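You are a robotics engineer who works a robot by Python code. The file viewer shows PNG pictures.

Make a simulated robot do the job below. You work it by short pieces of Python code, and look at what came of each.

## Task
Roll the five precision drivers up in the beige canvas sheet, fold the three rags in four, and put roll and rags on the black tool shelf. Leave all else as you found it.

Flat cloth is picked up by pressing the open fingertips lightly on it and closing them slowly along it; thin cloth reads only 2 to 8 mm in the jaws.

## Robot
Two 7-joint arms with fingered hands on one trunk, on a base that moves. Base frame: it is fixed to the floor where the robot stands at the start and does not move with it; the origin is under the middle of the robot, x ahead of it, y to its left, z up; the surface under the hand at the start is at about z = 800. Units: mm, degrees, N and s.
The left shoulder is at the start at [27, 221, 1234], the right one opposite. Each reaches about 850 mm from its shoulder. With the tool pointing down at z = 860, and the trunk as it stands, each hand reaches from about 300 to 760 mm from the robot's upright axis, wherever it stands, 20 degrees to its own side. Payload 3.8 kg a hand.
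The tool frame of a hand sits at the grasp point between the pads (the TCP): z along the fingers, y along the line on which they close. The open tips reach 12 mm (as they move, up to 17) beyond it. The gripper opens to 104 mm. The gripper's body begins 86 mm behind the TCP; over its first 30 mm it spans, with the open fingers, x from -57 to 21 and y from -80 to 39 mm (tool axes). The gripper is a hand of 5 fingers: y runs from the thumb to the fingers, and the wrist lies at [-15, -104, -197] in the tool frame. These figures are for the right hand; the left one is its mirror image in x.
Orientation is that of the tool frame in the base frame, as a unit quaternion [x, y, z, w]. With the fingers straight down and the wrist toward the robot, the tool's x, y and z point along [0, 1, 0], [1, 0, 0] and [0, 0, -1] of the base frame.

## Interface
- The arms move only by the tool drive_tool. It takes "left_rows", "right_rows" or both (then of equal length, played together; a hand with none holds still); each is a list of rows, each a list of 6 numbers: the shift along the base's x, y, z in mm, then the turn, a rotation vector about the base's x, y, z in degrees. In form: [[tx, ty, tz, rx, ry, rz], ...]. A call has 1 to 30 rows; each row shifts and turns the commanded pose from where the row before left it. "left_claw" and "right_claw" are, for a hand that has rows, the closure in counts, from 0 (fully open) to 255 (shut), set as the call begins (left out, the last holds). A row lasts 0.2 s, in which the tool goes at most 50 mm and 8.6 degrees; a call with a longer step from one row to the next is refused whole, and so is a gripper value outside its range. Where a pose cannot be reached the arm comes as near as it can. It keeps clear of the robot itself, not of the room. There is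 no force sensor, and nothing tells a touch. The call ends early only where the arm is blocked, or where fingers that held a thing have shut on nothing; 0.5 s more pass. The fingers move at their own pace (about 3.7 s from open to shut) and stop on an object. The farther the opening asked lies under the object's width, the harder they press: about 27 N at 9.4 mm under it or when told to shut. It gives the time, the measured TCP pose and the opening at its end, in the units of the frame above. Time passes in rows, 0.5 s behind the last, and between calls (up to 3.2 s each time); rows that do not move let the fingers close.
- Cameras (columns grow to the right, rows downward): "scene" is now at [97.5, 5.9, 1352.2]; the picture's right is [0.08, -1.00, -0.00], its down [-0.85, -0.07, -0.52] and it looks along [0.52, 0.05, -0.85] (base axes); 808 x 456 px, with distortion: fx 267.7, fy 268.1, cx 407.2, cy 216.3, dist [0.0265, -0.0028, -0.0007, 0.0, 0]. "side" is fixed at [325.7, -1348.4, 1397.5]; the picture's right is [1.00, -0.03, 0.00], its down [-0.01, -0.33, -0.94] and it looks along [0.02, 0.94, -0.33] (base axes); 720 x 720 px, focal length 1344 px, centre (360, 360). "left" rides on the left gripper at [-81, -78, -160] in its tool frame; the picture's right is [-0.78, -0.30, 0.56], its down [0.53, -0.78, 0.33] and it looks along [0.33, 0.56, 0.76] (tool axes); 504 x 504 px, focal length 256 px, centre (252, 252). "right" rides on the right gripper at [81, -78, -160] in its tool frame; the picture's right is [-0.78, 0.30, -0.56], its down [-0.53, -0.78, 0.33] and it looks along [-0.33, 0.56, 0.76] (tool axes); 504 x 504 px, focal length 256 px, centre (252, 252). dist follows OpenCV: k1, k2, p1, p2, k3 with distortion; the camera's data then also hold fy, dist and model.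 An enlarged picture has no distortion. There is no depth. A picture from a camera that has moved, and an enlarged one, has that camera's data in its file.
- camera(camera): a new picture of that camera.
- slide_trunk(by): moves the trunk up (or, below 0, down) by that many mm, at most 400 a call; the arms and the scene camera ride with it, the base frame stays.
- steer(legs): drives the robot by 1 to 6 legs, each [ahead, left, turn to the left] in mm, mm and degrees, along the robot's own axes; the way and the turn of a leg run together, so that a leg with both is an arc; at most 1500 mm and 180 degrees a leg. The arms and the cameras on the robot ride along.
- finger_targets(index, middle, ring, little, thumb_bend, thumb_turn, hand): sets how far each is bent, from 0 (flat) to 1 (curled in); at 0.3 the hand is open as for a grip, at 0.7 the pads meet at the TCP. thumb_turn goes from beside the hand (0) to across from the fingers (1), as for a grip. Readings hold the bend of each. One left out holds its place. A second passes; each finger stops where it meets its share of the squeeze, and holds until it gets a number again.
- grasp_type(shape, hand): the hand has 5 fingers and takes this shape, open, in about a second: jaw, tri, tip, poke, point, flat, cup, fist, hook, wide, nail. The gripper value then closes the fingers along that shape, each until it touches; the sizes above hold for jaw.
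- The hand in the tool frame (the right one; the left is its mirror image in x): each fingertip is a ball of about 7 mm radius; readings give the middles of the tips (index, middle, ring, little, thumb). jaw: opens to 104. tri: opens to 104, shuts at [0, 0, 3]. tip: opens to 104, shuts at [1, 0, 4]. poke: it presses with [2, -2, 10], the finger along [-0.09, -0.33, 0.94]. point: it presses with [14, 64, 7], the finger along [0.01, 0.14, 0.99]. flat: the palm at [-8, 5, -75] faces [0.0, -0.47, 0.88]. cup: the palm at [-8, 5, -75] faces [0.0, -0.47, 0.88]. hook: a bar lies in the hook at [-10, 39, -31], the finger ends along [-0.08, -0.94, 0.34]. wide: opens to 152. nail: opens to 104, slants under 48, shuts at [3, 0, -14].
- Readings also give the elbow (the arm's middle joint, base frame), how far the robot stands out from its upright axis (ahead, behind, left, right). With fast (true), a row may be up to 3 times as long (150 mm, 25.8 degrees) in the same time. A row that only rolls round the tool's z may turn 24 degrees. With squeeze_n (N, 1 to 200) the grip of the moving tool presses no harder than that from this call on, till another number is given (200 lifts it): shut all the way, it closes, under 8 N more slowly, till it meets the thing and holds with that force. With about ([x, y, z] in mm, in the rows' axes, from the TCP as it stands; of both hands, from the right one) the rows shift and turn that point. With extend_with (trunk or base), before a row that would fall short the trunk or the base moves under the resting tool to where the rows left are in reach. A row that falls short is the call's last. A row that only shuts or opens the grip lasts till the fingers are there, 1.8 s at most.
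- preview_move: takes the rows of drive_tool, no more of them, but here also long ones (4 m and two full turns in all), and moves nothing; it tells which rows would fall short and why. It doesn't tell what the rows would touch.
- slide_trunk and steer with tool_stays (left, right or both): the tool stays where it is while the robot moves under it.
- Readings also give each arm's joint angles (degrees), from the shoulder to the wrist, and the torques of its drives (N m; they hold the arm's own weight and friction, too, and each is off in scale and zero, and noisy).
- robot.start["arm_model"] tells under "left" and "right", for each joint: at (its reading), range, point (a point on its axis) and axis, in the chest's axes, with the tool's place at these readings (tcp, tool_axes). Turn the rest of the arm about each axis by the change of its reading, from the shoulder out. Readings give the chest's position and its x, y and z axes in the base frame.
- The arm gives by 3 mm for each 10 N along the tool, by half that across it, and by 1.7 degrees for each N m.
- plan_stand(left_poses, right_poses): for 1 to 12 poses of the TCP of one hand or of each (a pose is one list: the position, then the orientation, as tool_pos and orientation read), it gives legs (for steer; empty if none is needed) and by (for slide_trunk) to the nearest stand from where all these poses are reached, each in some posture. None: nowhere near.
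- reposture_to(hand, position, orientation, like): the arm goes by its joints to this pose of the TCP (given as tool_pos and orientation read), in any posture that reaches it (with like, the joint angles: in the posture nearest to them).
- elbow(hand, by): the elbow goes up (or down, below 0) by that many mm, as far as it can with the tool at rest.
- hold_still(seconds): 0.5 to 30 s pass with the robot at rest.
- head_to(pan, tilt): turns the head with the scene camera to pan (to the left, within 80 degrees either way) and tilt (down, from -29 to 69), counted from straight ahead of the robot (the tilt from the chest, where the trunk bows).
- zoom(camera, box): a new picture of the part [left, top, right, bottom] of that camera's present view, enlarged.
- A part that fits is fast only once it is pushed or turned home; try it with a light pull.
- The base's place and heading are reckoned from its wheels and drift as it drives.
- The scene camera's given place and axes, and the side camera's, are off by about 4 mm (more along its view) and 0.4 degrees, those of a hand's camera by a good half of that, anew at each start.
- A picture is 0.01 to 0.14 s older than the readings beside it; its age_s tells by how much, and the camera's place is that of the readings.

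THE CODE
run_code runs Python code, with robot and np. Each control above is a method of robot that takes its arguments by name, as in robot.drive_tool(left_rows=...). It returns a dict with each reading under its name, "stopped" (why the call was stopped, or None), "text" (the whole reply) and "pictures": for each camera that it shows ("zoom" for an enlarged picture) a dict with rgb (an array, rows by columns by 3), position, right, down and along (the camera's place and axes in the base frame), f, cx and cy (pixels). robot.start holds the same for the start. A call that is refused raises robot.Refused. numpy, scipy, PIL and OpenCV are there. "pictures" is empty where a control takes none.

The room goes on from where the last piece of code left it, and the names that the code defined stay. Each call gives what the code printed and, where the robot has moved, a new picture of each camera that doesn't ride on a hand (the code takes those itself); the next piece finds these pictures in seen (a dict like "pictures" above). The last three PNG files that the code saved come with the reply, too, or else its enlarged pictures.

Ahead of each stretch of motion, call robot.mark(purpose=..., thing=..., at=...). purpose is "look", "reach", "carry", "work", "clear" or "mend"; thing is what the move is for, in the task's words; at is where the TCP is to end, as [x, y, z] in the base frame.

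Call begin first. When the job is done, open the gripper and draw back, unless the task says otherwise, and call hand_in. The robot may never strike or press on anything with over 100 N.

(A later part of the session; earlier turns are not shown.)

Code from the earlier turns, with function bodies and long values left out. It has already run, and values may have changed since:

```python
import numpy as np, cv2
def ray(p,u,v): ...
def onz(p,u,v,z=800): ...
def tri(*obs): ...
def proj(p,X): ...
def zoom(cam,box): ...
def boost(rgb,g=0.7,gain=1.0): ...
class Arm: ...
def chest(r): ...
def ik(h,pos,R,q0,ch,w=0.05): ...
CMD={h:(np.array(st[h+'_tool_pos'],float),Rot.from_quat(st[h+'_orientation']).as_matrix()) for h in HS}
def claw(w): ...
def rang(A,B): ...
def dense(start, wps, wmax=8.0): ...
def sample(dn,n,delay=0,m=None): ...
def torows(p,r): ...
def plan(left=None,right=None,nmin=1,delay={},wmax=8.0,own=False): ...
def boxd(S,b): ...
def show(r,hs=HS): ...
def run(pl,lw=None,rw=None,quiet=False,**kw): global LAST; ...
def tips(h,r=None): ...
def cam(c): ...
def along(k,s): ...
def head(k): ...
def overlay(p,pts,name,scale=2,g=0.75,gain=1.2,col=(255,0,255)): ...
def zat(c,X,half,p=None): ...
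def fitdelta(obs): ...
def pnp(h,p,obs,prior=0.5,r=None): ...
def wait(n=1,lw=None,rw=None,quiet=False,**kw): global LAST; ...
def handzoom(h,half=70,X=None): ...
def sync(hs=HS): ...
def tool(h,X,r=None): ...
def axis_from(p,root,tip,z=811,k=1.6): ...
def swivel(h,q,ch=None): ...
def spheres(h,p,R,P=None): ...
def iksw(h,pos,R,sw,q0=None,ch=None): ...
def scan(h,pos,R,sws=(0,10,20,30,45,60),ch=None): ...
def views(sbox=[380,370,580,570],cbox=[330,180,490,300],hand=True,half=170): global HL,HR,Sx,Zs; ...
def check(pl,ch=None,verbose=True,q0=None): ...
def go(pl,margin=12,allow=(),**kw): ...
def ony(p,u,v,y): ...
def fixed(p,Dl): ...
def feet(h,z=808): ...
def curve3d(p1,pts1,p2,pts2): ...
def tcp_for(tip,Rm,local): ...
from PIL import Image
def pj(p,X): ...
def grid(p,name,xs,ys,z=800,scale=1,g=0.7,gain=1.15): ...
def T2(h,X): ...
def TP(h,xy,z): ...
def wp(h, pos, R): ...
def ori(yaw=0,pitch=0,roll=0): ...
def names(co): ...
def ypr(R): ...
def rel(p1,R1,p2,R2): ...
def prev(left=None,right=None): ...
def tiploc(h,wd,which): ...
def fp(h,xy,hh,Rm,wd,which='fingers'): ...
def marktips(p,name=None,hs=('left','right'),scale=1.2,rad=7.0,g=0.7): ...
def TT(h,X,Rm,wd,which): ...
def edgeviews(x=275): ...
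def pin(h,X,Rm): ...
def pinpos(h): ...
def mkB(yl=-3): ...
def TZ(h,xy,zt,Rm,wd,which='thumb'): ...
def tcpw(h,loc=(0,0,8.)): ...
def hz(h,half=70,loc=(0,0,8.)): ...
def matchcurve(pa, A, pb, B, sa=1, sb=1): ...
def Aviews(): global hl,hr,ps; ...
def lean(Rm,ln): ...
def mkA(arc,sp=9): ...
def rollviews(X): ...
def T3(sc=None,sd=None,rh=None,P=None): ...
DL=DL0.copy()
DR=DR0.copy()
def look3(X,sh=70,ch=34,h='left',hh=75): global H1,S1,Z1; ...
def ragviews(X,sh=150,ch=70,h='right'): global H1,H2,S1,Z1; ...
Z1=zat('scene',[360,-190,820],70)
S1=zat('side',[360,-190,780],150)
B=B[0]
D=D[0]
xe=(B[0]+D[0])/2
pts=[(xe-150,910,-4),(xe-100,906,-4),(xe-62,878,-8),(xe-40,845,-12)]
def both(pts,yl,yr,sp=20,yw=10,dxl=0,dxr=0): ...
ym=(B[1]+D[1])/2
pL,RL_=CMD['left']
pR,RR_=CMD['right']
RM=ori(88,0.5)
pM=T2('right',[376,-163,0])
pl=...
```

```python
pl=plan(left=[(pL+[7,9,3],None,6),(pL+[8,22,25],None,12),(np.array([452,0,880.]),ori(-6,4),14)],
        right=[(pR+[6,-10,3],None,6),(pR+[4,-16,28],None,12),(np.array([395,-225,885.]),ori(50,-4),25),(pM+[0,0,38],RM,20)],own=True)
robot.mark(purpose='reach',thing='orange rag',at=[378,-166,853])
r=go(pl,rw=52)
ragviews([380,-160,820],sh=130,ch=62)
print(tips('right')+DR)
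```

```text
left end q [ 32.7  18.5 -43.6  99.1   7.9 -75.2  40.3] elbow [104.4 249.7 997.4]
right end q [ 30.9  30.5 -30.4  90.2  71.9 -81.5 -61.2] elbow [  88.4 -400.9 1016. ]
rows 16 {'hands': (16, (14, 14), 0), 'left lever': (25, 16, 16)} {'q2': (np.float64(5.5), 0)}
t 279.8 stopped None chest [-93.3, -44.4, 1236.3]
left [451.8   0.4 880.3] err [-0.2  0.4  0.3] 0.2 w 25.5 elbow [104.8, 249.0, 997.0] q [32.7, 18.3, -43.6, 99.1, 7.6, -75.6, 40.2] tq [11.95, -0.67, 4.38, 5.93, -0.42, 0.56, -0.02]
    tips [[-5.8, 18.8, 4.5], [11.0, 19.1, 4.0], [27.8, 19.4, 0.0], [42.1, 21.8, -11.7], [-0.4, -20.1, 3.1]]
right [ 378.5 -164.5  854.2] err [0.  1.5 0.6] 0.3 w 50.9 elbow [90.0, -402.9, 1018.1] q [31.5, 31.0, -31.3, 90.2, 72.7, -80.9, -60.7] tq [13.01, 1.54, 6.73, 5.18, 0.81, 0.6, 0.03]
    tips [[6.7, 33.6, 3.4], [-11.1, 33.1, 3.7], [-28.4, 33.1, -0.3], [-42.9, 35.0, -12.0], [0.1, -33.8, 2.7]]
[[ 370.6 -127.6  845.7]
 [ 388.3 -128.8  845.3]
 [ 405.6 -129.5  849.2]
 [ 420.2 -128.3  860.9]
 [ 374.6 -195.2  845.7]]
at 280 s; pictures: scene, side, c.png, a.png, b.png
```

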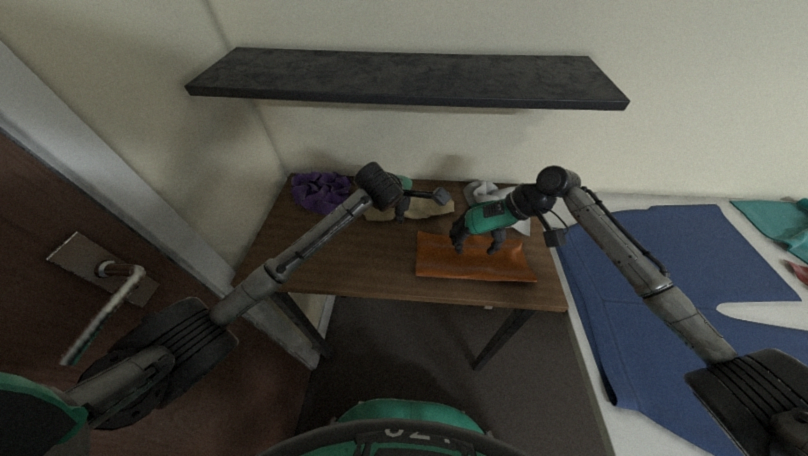

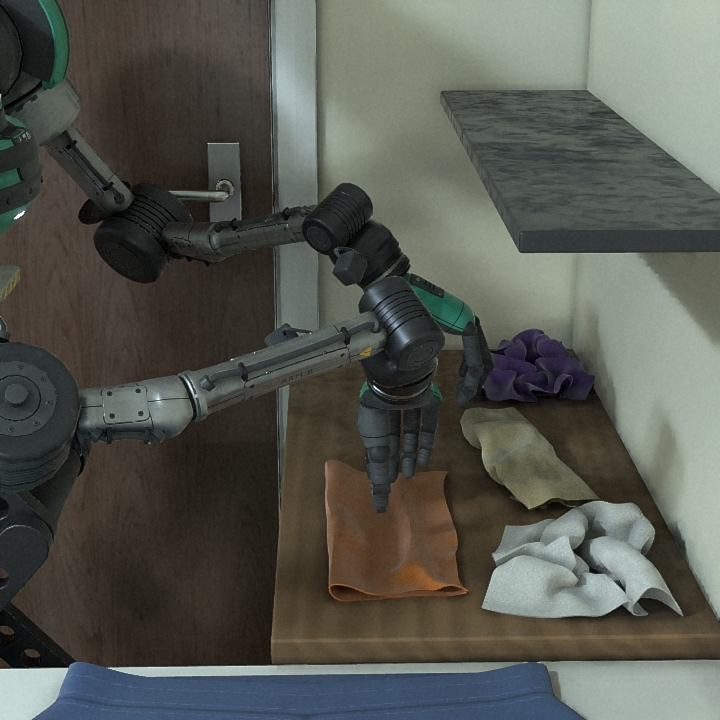

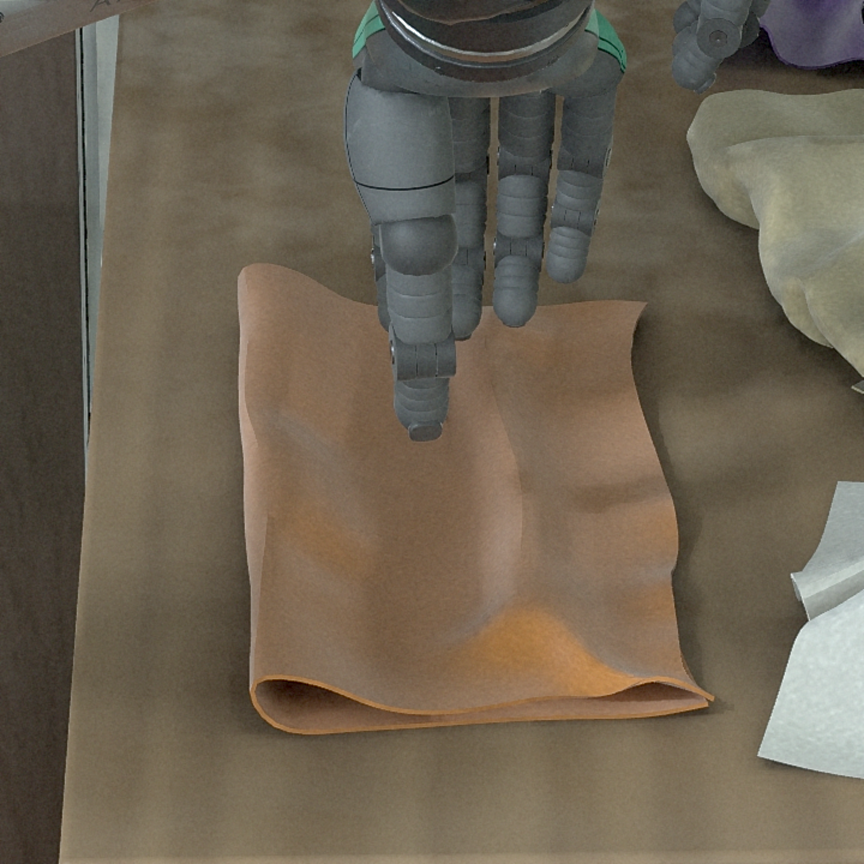

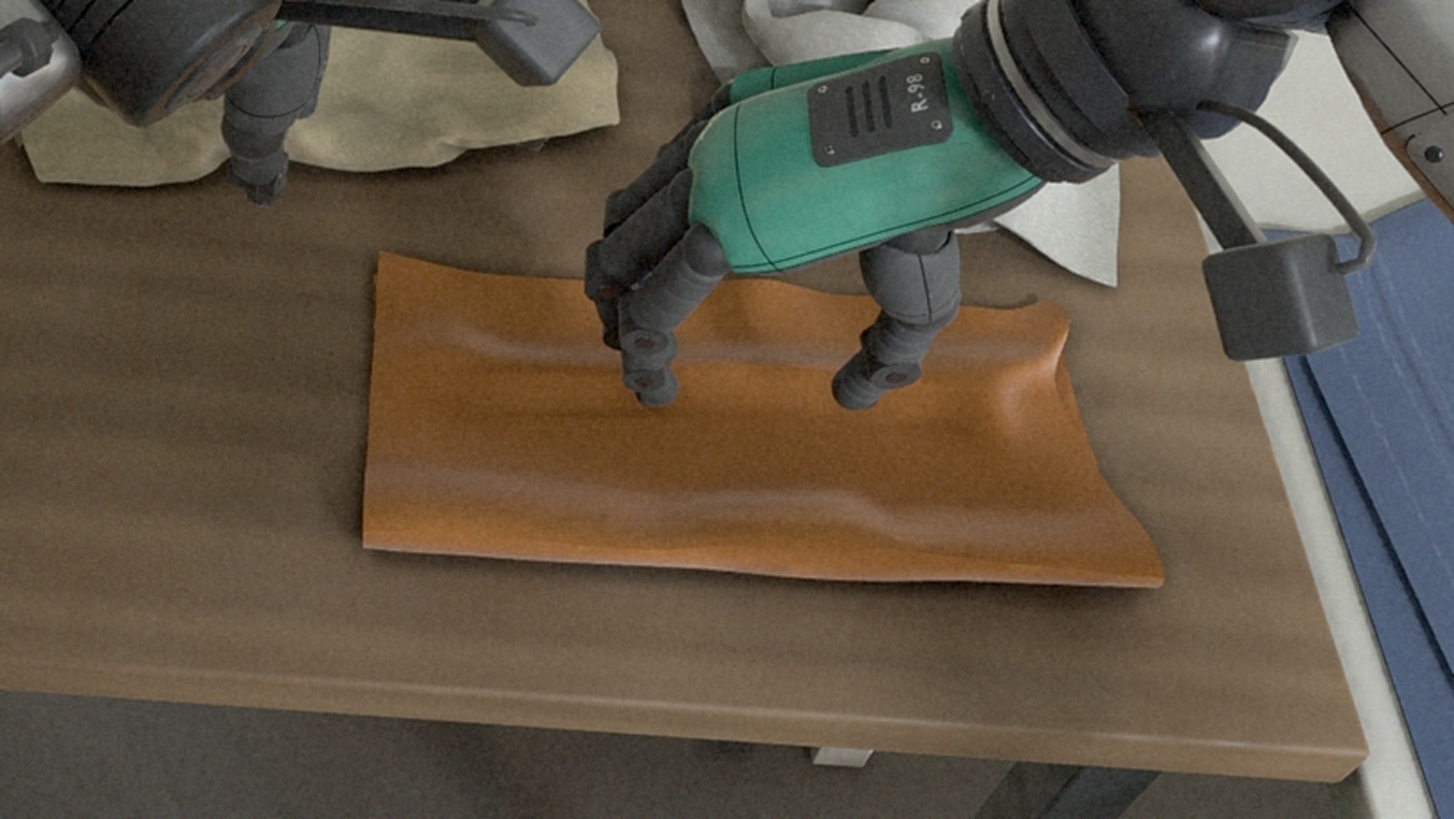

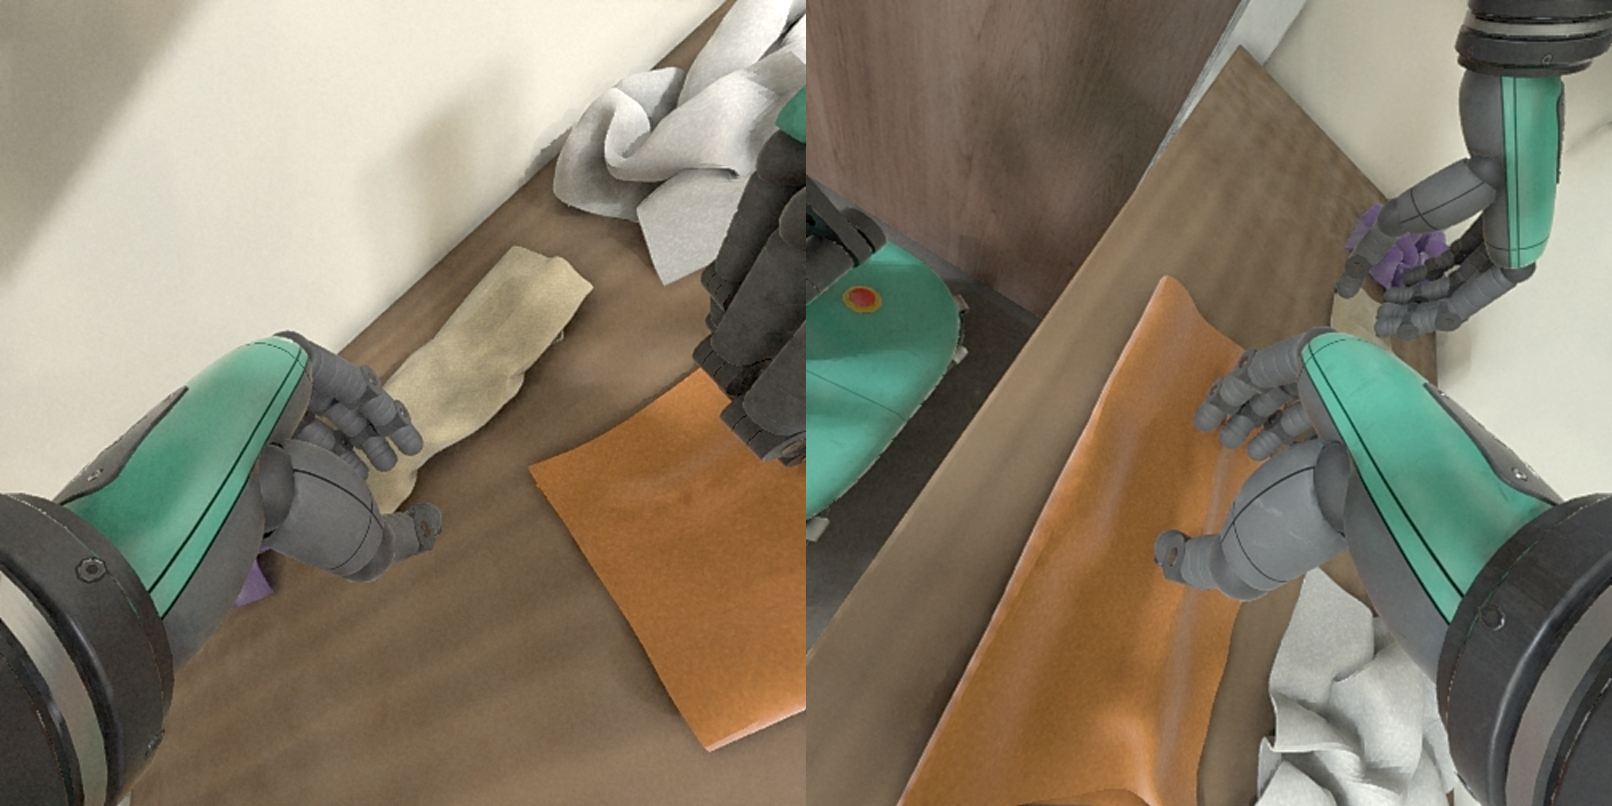

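```python
def T2v(sc,sd): return tri((Z1,sc[0]/1.8,sc[1]/1.8),(S1,sd[0]/1.2,sd[1]/1.2))
print('NL',T2v((363,547),(240,274)),'NR',T2v((1163,584),(251,690)),'FL',T2v((380,252),(646,303)),'FR',T2v((1040,300),(714,699)))
print('thumb',T2v((856,387),(421,408)),pj(Z1,(tips('right')+DR)[4])*1.8,pj(S1,(tips('right')+DR)[4])*1.2,'index',pj(Z1,(tips('right')+DR)[0])*1.8)
print('mid L',onz(Z1,371/1.8,420/1.8,803),'mid R',onz(Z1,1088/1.8,440/1.8,803))
```

```text
NL (array([322. , -30.8, 813.1]), [2.1, 2.1]) NR (array([ 326. , -300.5,  813.5]), [0.0, 0.0]) FL (array([455. , -30.4, 802.4]), [0.1, 0.1]) FR (array([ 451. , -286.7,  801.5]), [0.4, 0.4])
thumb (array([ 375.4, -197.2,  845.9]), [0.3, 0.3]) [850.6 389.9] [419.  405.2] index [653.  387.3]
mid L [376.9 -31.  803. ] mid R [ 388.  -291.7  803. ]
at 280 s; pictures: none, as the robot has not moved
```

```python
pM=T2('right',[384.5,-162.5,0]);pM[2]=815.8;RM=ori(89,0.5)
r=go(plan(right=[(pM+[0,0,10],RM,12),(pM,RM,5)]),allow=('right table',))
robot.mark(purpose='work',thing='orange rag',at=[387,-165,860])
r=wait(10,rw=0,squeeze_n=15)
r=go(plan(right=[(pM+[0,0,32],RM,8)]),allow=('right table',))
ragviews([385,-160,830],sh=130,ch=62)
```

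```text
right end q [ 31.7  28.5 -33.   82.6  71.9 -78.1 -67.1] elbow [  93.1 -391.  1013.2]
rows 6 {} {}
t 281.5 stopped None chest [-93.3, -44.2, 1236.3]
right [ 387.  -164.6  817.3] err [0.  0.9 1.5] 0.4 w 51.0 elbow [92.8, -391.0, 1012.9] q [31.7, 28.6, -32.9, 83.0, 71.8, -78.1, -66.3] tq [11.34, 2.63, 5.36, 5.22, 0.62, 0.17, 0.08]
    tips [[6.7, 33.6, 3.4], [-11.3, 32.0, 3.7], [-28.4, 33.1, -0.3], [-42.9, 35.0, -12.0], [0.1, -33.8, 2.7]]
t 285.8 stopped None chest [-93.8, -44.3, 1236.3]
right [ 386.4 -164.9  818.7] err [-0.6  0.6  2.9] 0.5 w 0.0 elbow [92.8, -391.0, 1012.9] q [31.7, 28.7, -32.9, 83.3, 71.8, -78.3, -66.1] tq [11.38, 2.01, 4.76, 4.78, 0.41, 0.57, -0.14]
    tips [[2.3, 3.1, 3.9], [-11.2, 4.1, 4.5], [-28.0, 0.0, 0.3], [-43.4, 1.8, -11.9], [-3.0, -12.9, 3.3]]
right end q [ 33.   29.7 -32.   86.5  72.8 -81.  -63.5] elbow [  96.5 -397.  1019.5]
rows 6 {} {}
t 287.3 stopped None chest [-93.1, -44.3, 1236.3]
right [ 387.2 -164.1  848.9] err [0.2 1.4 1.1] 0.4 w 0.0 elbow [97.1, -397.0, 1019.1] q [33.0, 29.7, -32.0, 86.9, 72.6, -81.1, -62.7] tq [13.77, 2.26, 6.69, 5.4, 0.82, 0.37, 0.05]
    tips [[2.3, 3.1, 3.9], [-11.2, 4.1, 4.5], [-28.0, 0.0, 0.3], [-43.4, 1.8, -11.9], [-3.0, -12.9, 3.3]]
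at 287 s; pictures: scene, side, c.png, a.png, b.png
```

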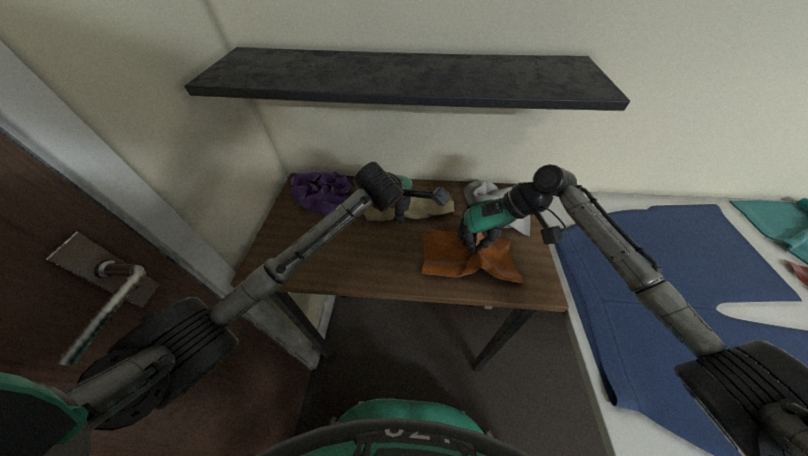

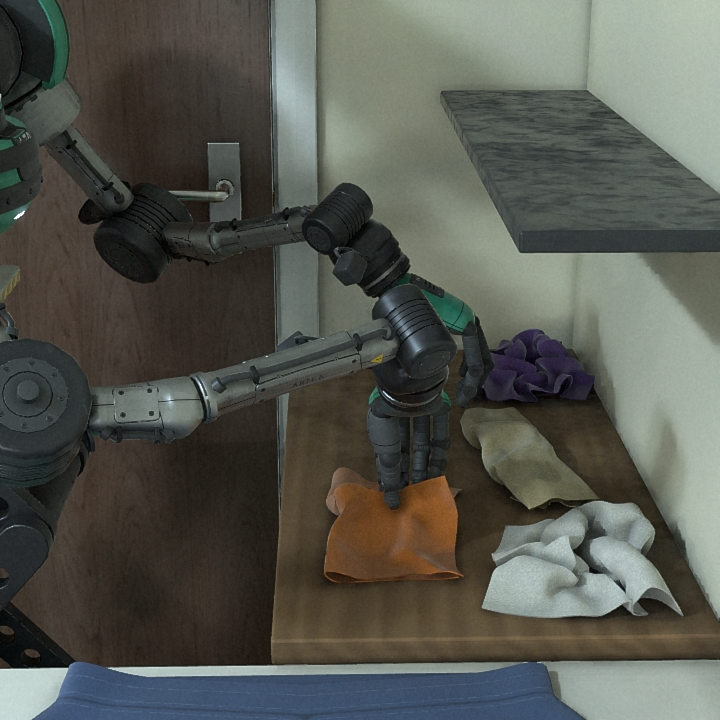

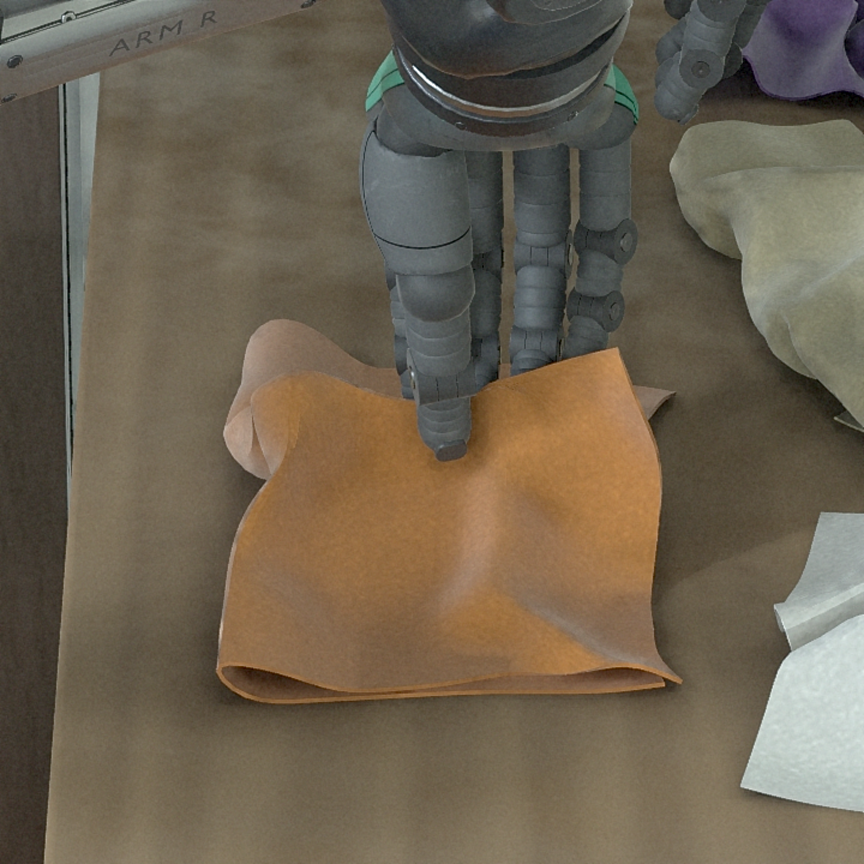

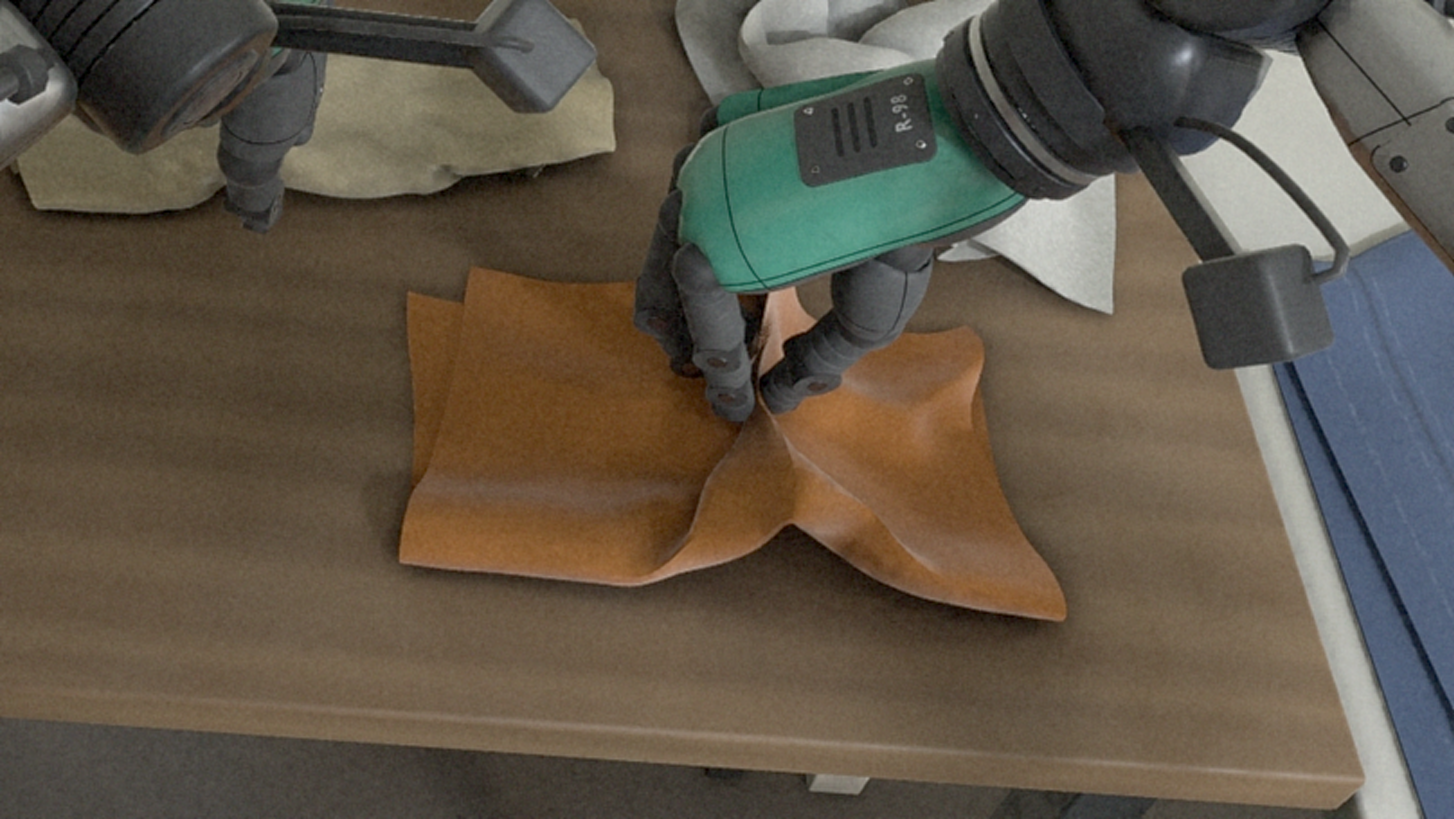

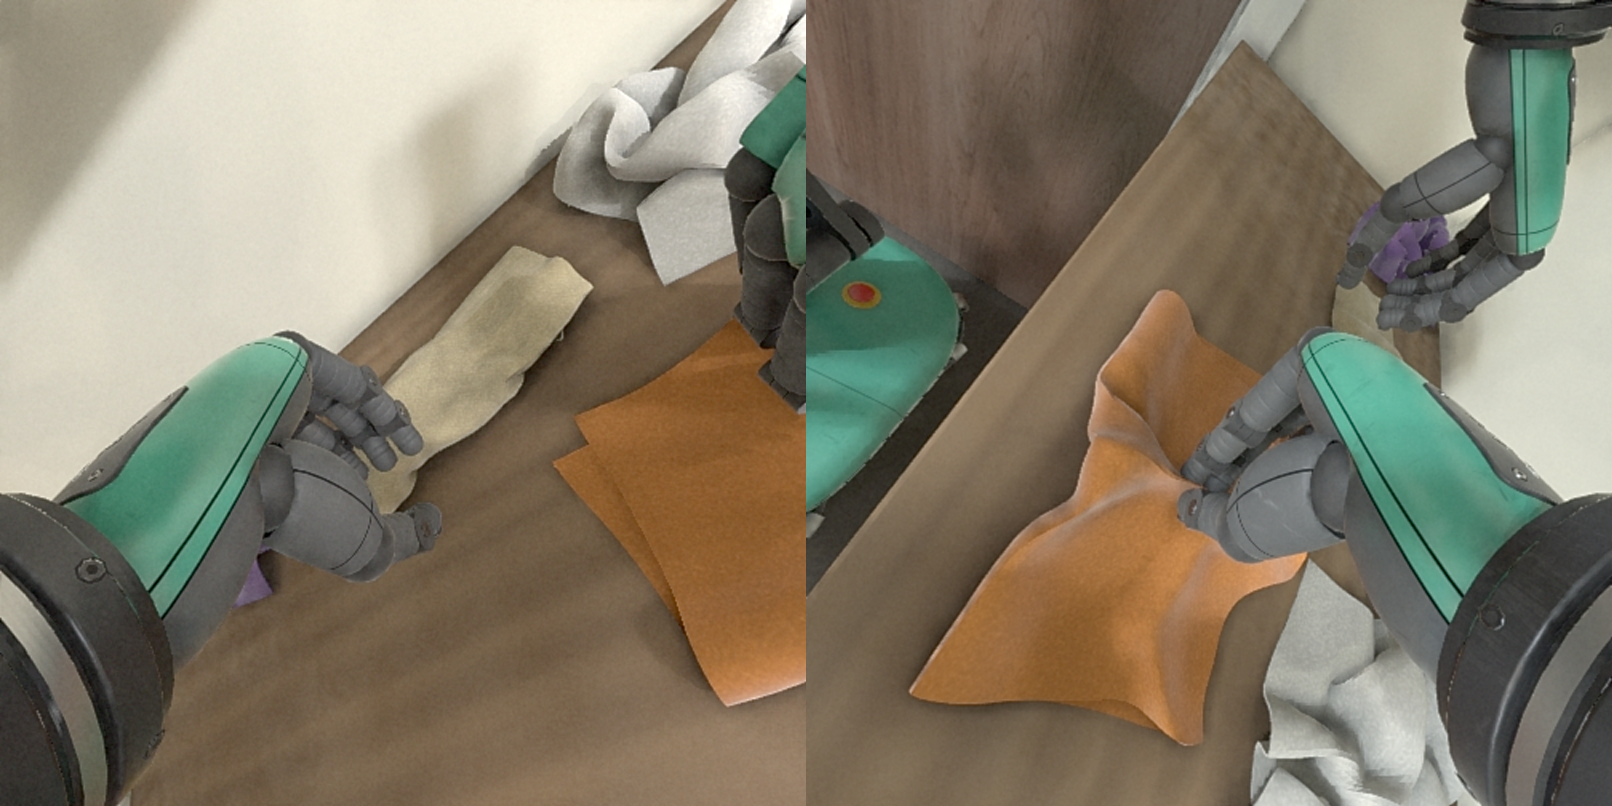

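```python
Sa=zat('side',[400,-165,825],75);marktips(Sa,'c.png',hs=())
Za=zat('scene',[380,-165,825],38);marktips(Za,'a.png',hs=(),scale=1.8)
Ha=fixed(zoom('left',[340,130,504,294]),DL);Hb=hz('right',80)
Image.fromarray(np.hstack([marktips(Ha,hs=(),scale=1.6),marktips(Hb,hs=(),scale=1.6)])).save('b.png')
print('FLlow',onz(Z1,408/1.8,293/1.8,801),'FLtop',onz(Z1,472/1.8,268/1.8,812),'NL',onz(Z1,400/1.8,562/1.8,812),'NR',T2v((1064,618),(217,672)),'FRlow',onz(S1,664/1.2,686/1.2,801))
```

```text
FLlow [450.3 -43.3 801. ] FLtop [456.1 -67.6 812. ] NL [326. -45. 812.] NR (array([ 321.9, -269.1,  811.2]), [0.4, 0.4]) FRlow [ 444.2 -261.8  801. ]
at 287 s; pictures: c.png, a.png, b.png
```

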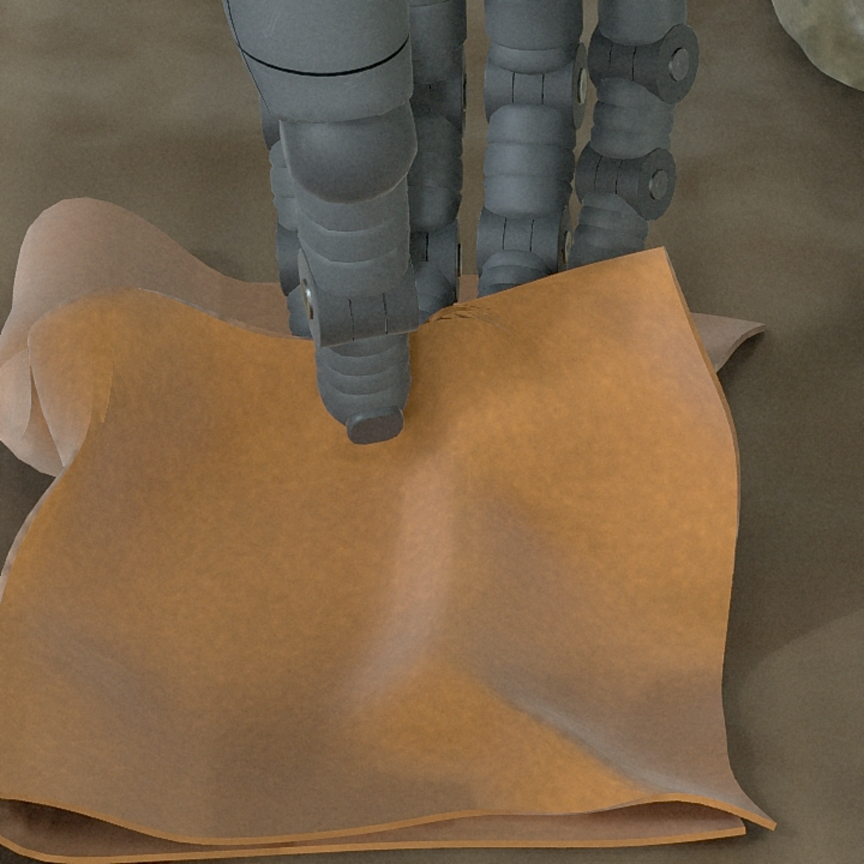

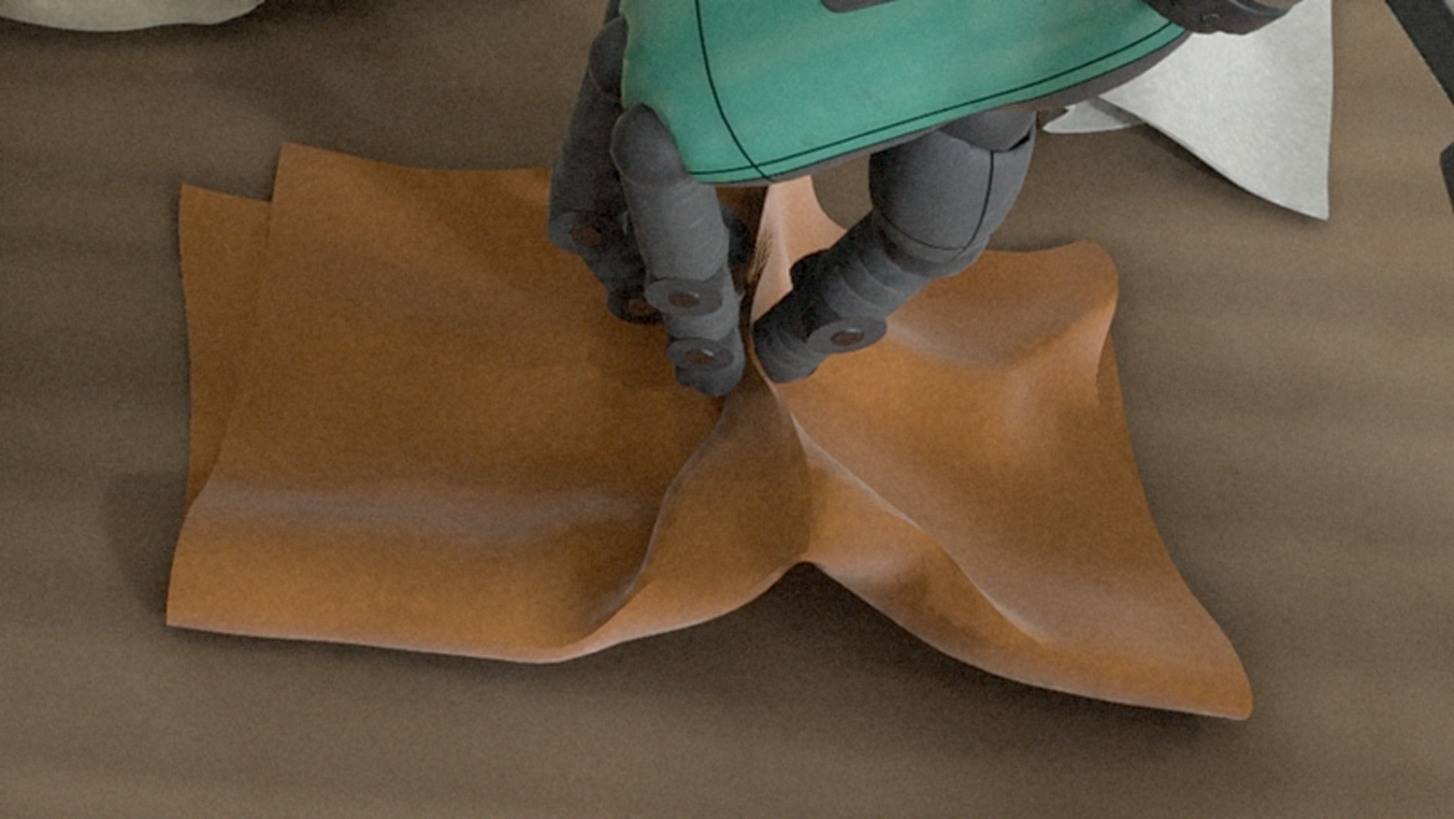

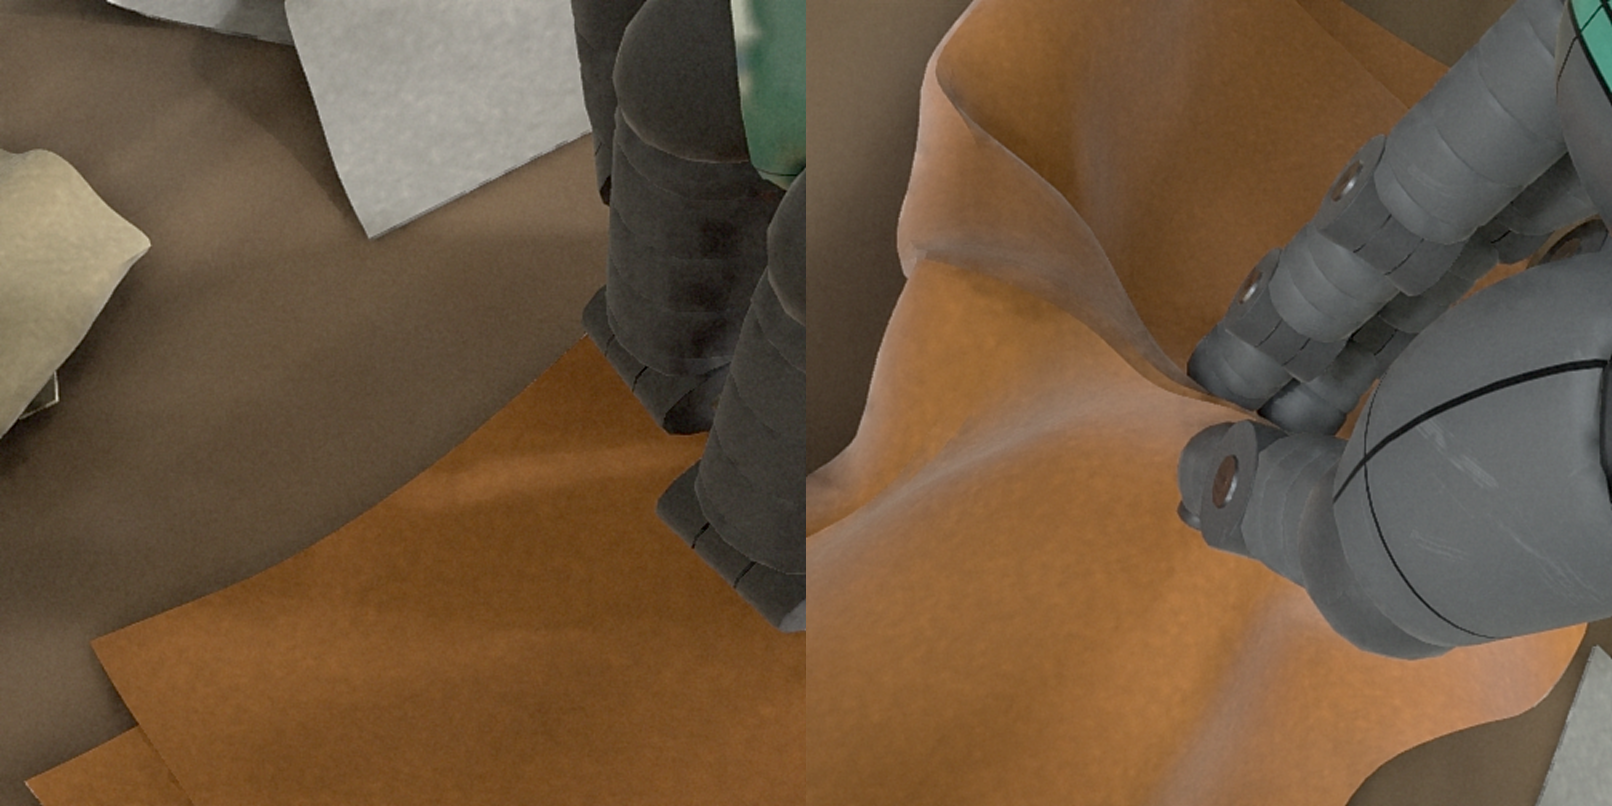

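```python
robot.mark(purpose='mend',thing='orange rag',at=[387,-165,835])
r=go(plan(right=[(pM+[0,0,17],RM,3)],nmin=6),rw=72)
r=wait(4,rw=72)
ragviews([385,-160,830],sh=130,ch=62)
```

```text
right end q [ 32.3  29.2 -32.4  84.9  72.3 -79.7 -65.1] elbow [  94.8 -394.5 1016.3]
rows 7 {} {}
t 289.0 stopped None chest [-93.1, -44.3, 1236.3]
right [ 387.  -164.5  833.4] err [0.  1.  0.6] 0.5 w 71.4 elbow [94.9, -393.9, 1016.1] q [32.4, 29.2, -32.5, 85.1, 72.1, -79.7, -64.4] tq [13.79, 1.6, 6.37, 5.33, 0.77, 0.5, 0.03]
    tips [[6.3, 43.1, 5.1], [-11.0, 43.2, 4.2], [-27.7, 43.8, -0.3], [-42.2, 44.9, -12.9], [0.2, -43.9, 2.9]]
t 289.9 stopped None chest [-93.1, -44.3, 1236.3]
right [ 387.2 -164.3  833.7] err [0.2 1.2 0.9] 0.4 w 71.4 elbow [94.9, -393.9, 1016.1] q [32.4, 29.2, -32.5, 85.1, 72.1, -79.7, -64.4] tq [13.78, 1.8, 6.22, 5.44, 0.79, 0.38, -0.02]
    tips [[6.3, 43.1, 5.1], [-11.0, 43.2, 4.2], [-27.7, 43.8, -0.3], [-42.2, 44.9, -12.9], [0.2, -43.9, 2.9]]
at 290 s; pictures: scene, side, c.png, a.png, b.png
```

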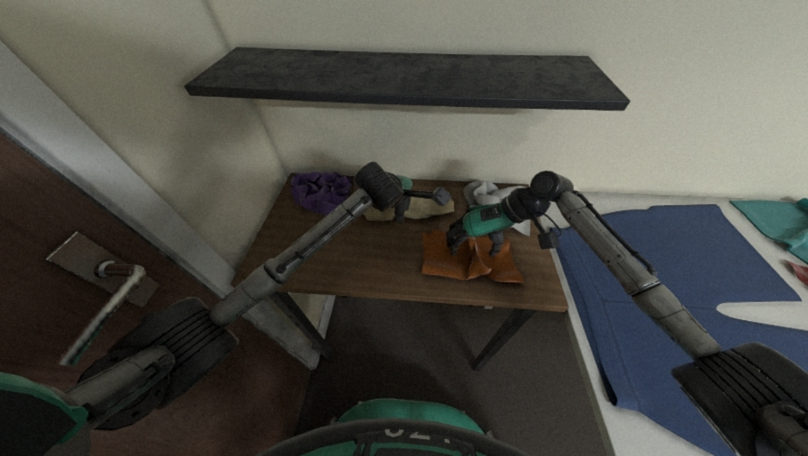

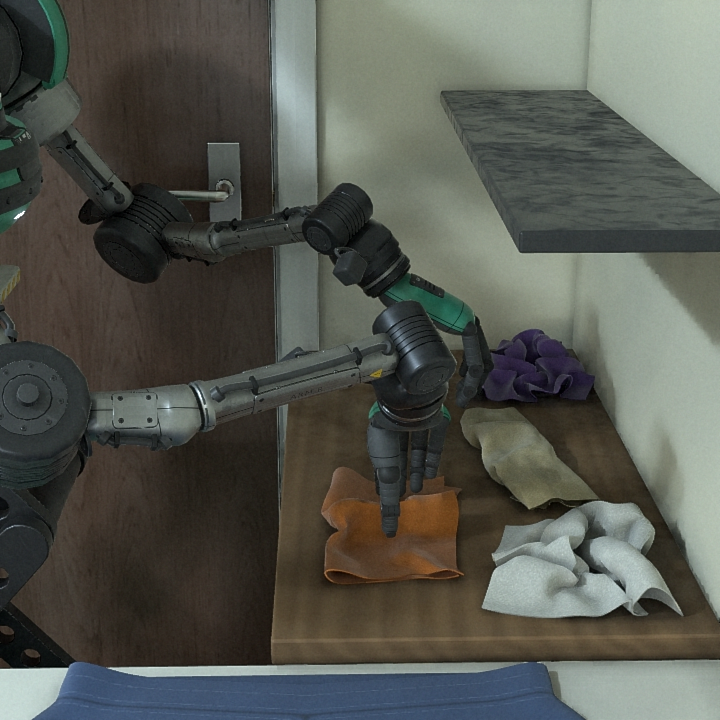

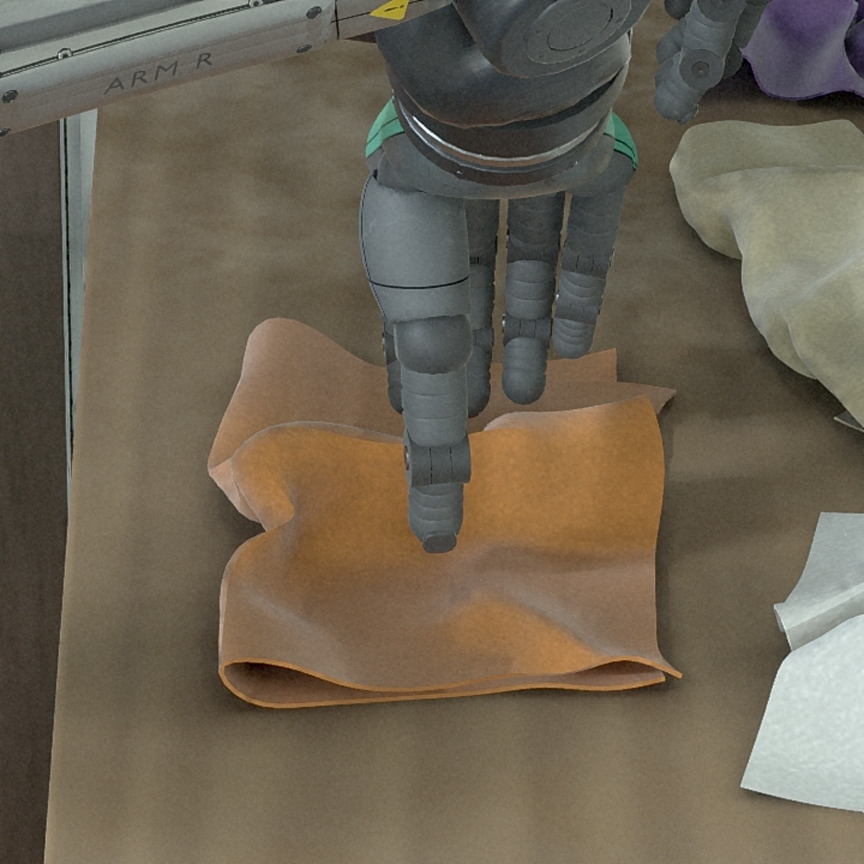

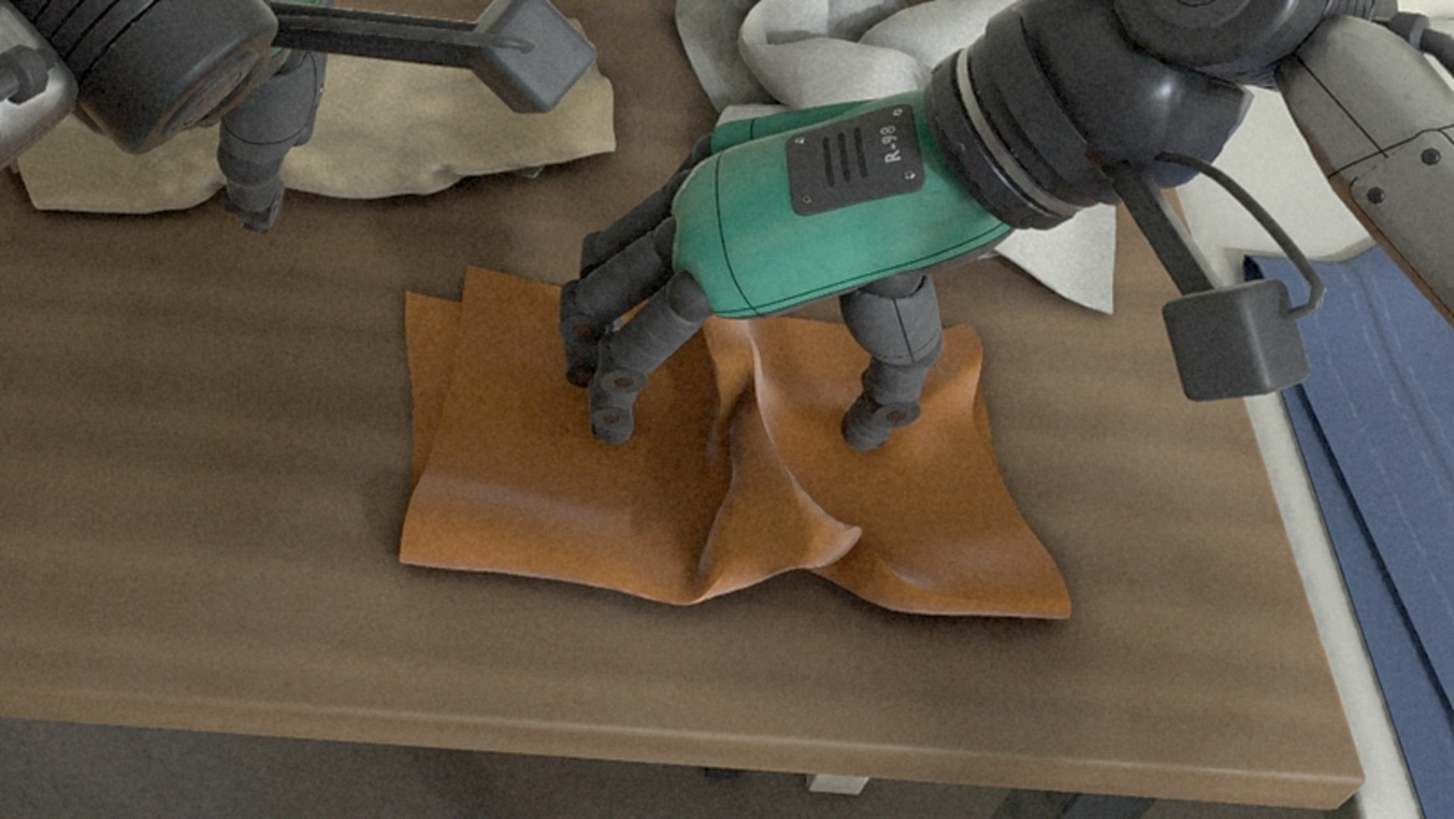

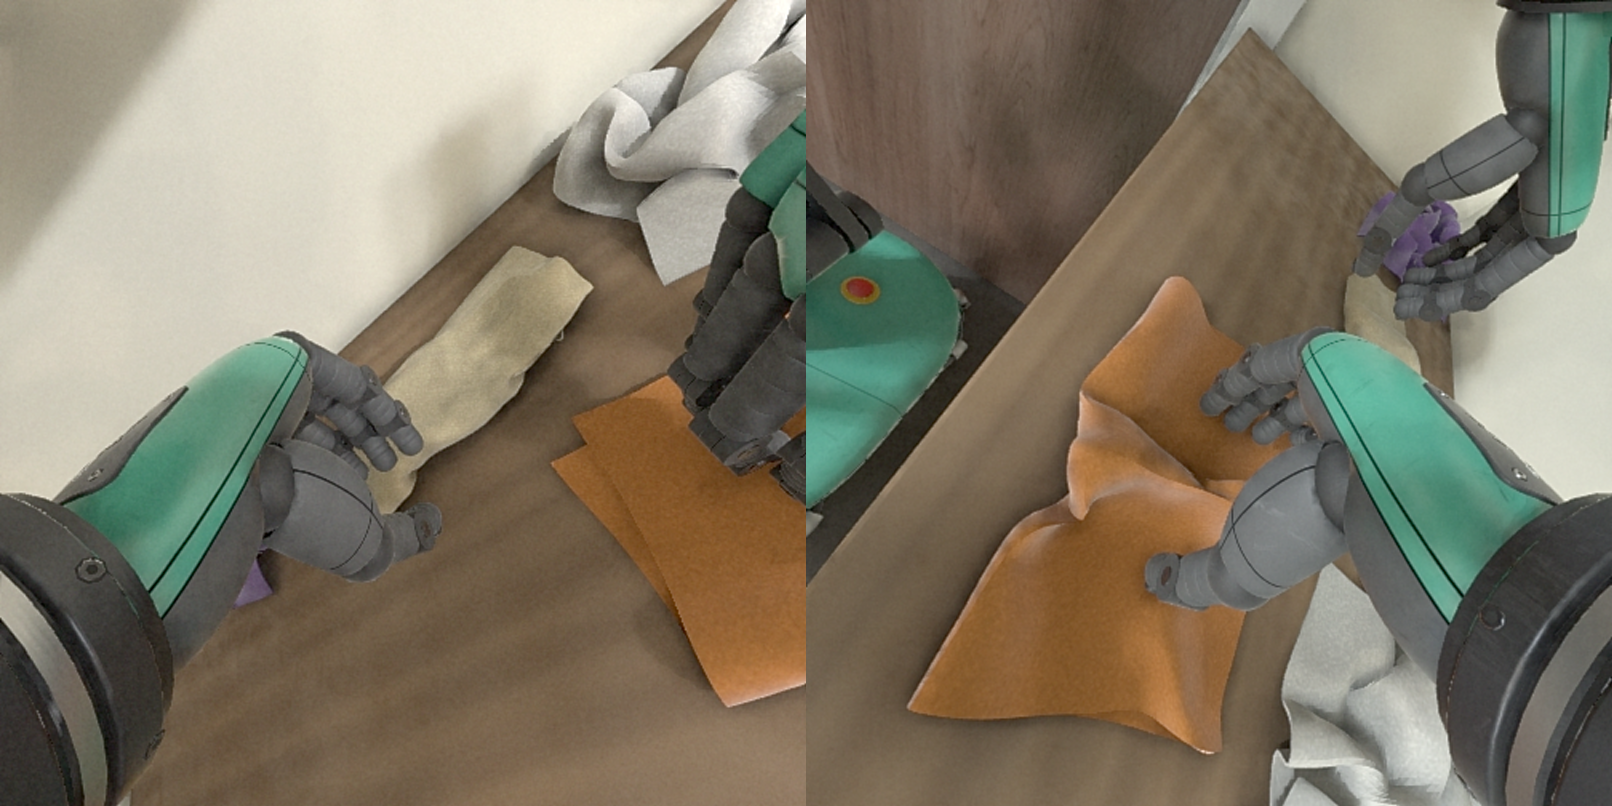

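```python
robot.mark(purpose='mend',thing='orange rag',at=[387,-165,814])
pS=pM+[3,1,0]
r=go(plan(right=[(pS+[0,0,12],RM,1.3)]),rw=46,quiet=True)
r=go(plan(right=[(pS+[0,0,-1.8],RM,5)]),allow=('right table',))
r=wait(11,rw=104,squeeze_n=25)
ragviews([385,-160,830],sh=130,ch=62)
```

```text
right end q [ 32.7  28.6 -32.7  83.4  72.1 -79.2 -65.9] elbow [  96.8 -391.5 1015.9]
rows 6 {} {}
right end q [ 32.2  28.  -33.1  81.6  71.8 -78.  -67.6] elbow [  95.5 -388.4 1013.4]
rows 4 {} {}
t 293.2 stopped None chest [-93.8, -44.2, 1236.4]
right [ 390.4 -162.9  817.2] err [0.4 1.6 3.2] 0.4 w 46.5 elbow [96.1, -388.0, 1014.0] q [32.4, 28.0, -33.1, 81.9, 71.6, -78.2, -66.6] tq [11.74, 2.02, 4.94, 4.55, 0.35, 0.41, 0.06]
    tips [[5.6, 29.8, 4.2], [-11.3, 30.2, 3.2], [-27.4, 30.8, 1.7], [-41.6, 33.0, -11.8], [0.5, -31.9, 2.0]]
t 296.4 stopped None chest [-93.5, -44.1, 1236.3]
right [ 390.6 -162.6  816.7] err [0.6 1.9 2.7] 0.6 w 97.2 elbow [95.8, -388.0, 1013.1] q [32.2, 28.0, -32.9, 81.8, 72.0, -78.0, -67.1] tq [11.99, 3.08, 5.47, 4.43, 0.12, 0.19, 0.02]
    tips [[6.2, 57.6, 3.3], [-10.4, 58.7, 3.7], [-28.1, 59.1, 0.2], [-44.2, 57.4, -18.1], [-0.7, -59.0, 1.1]]
at 298 s; pictures: scene, side, c.png, a.png, b.png
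```

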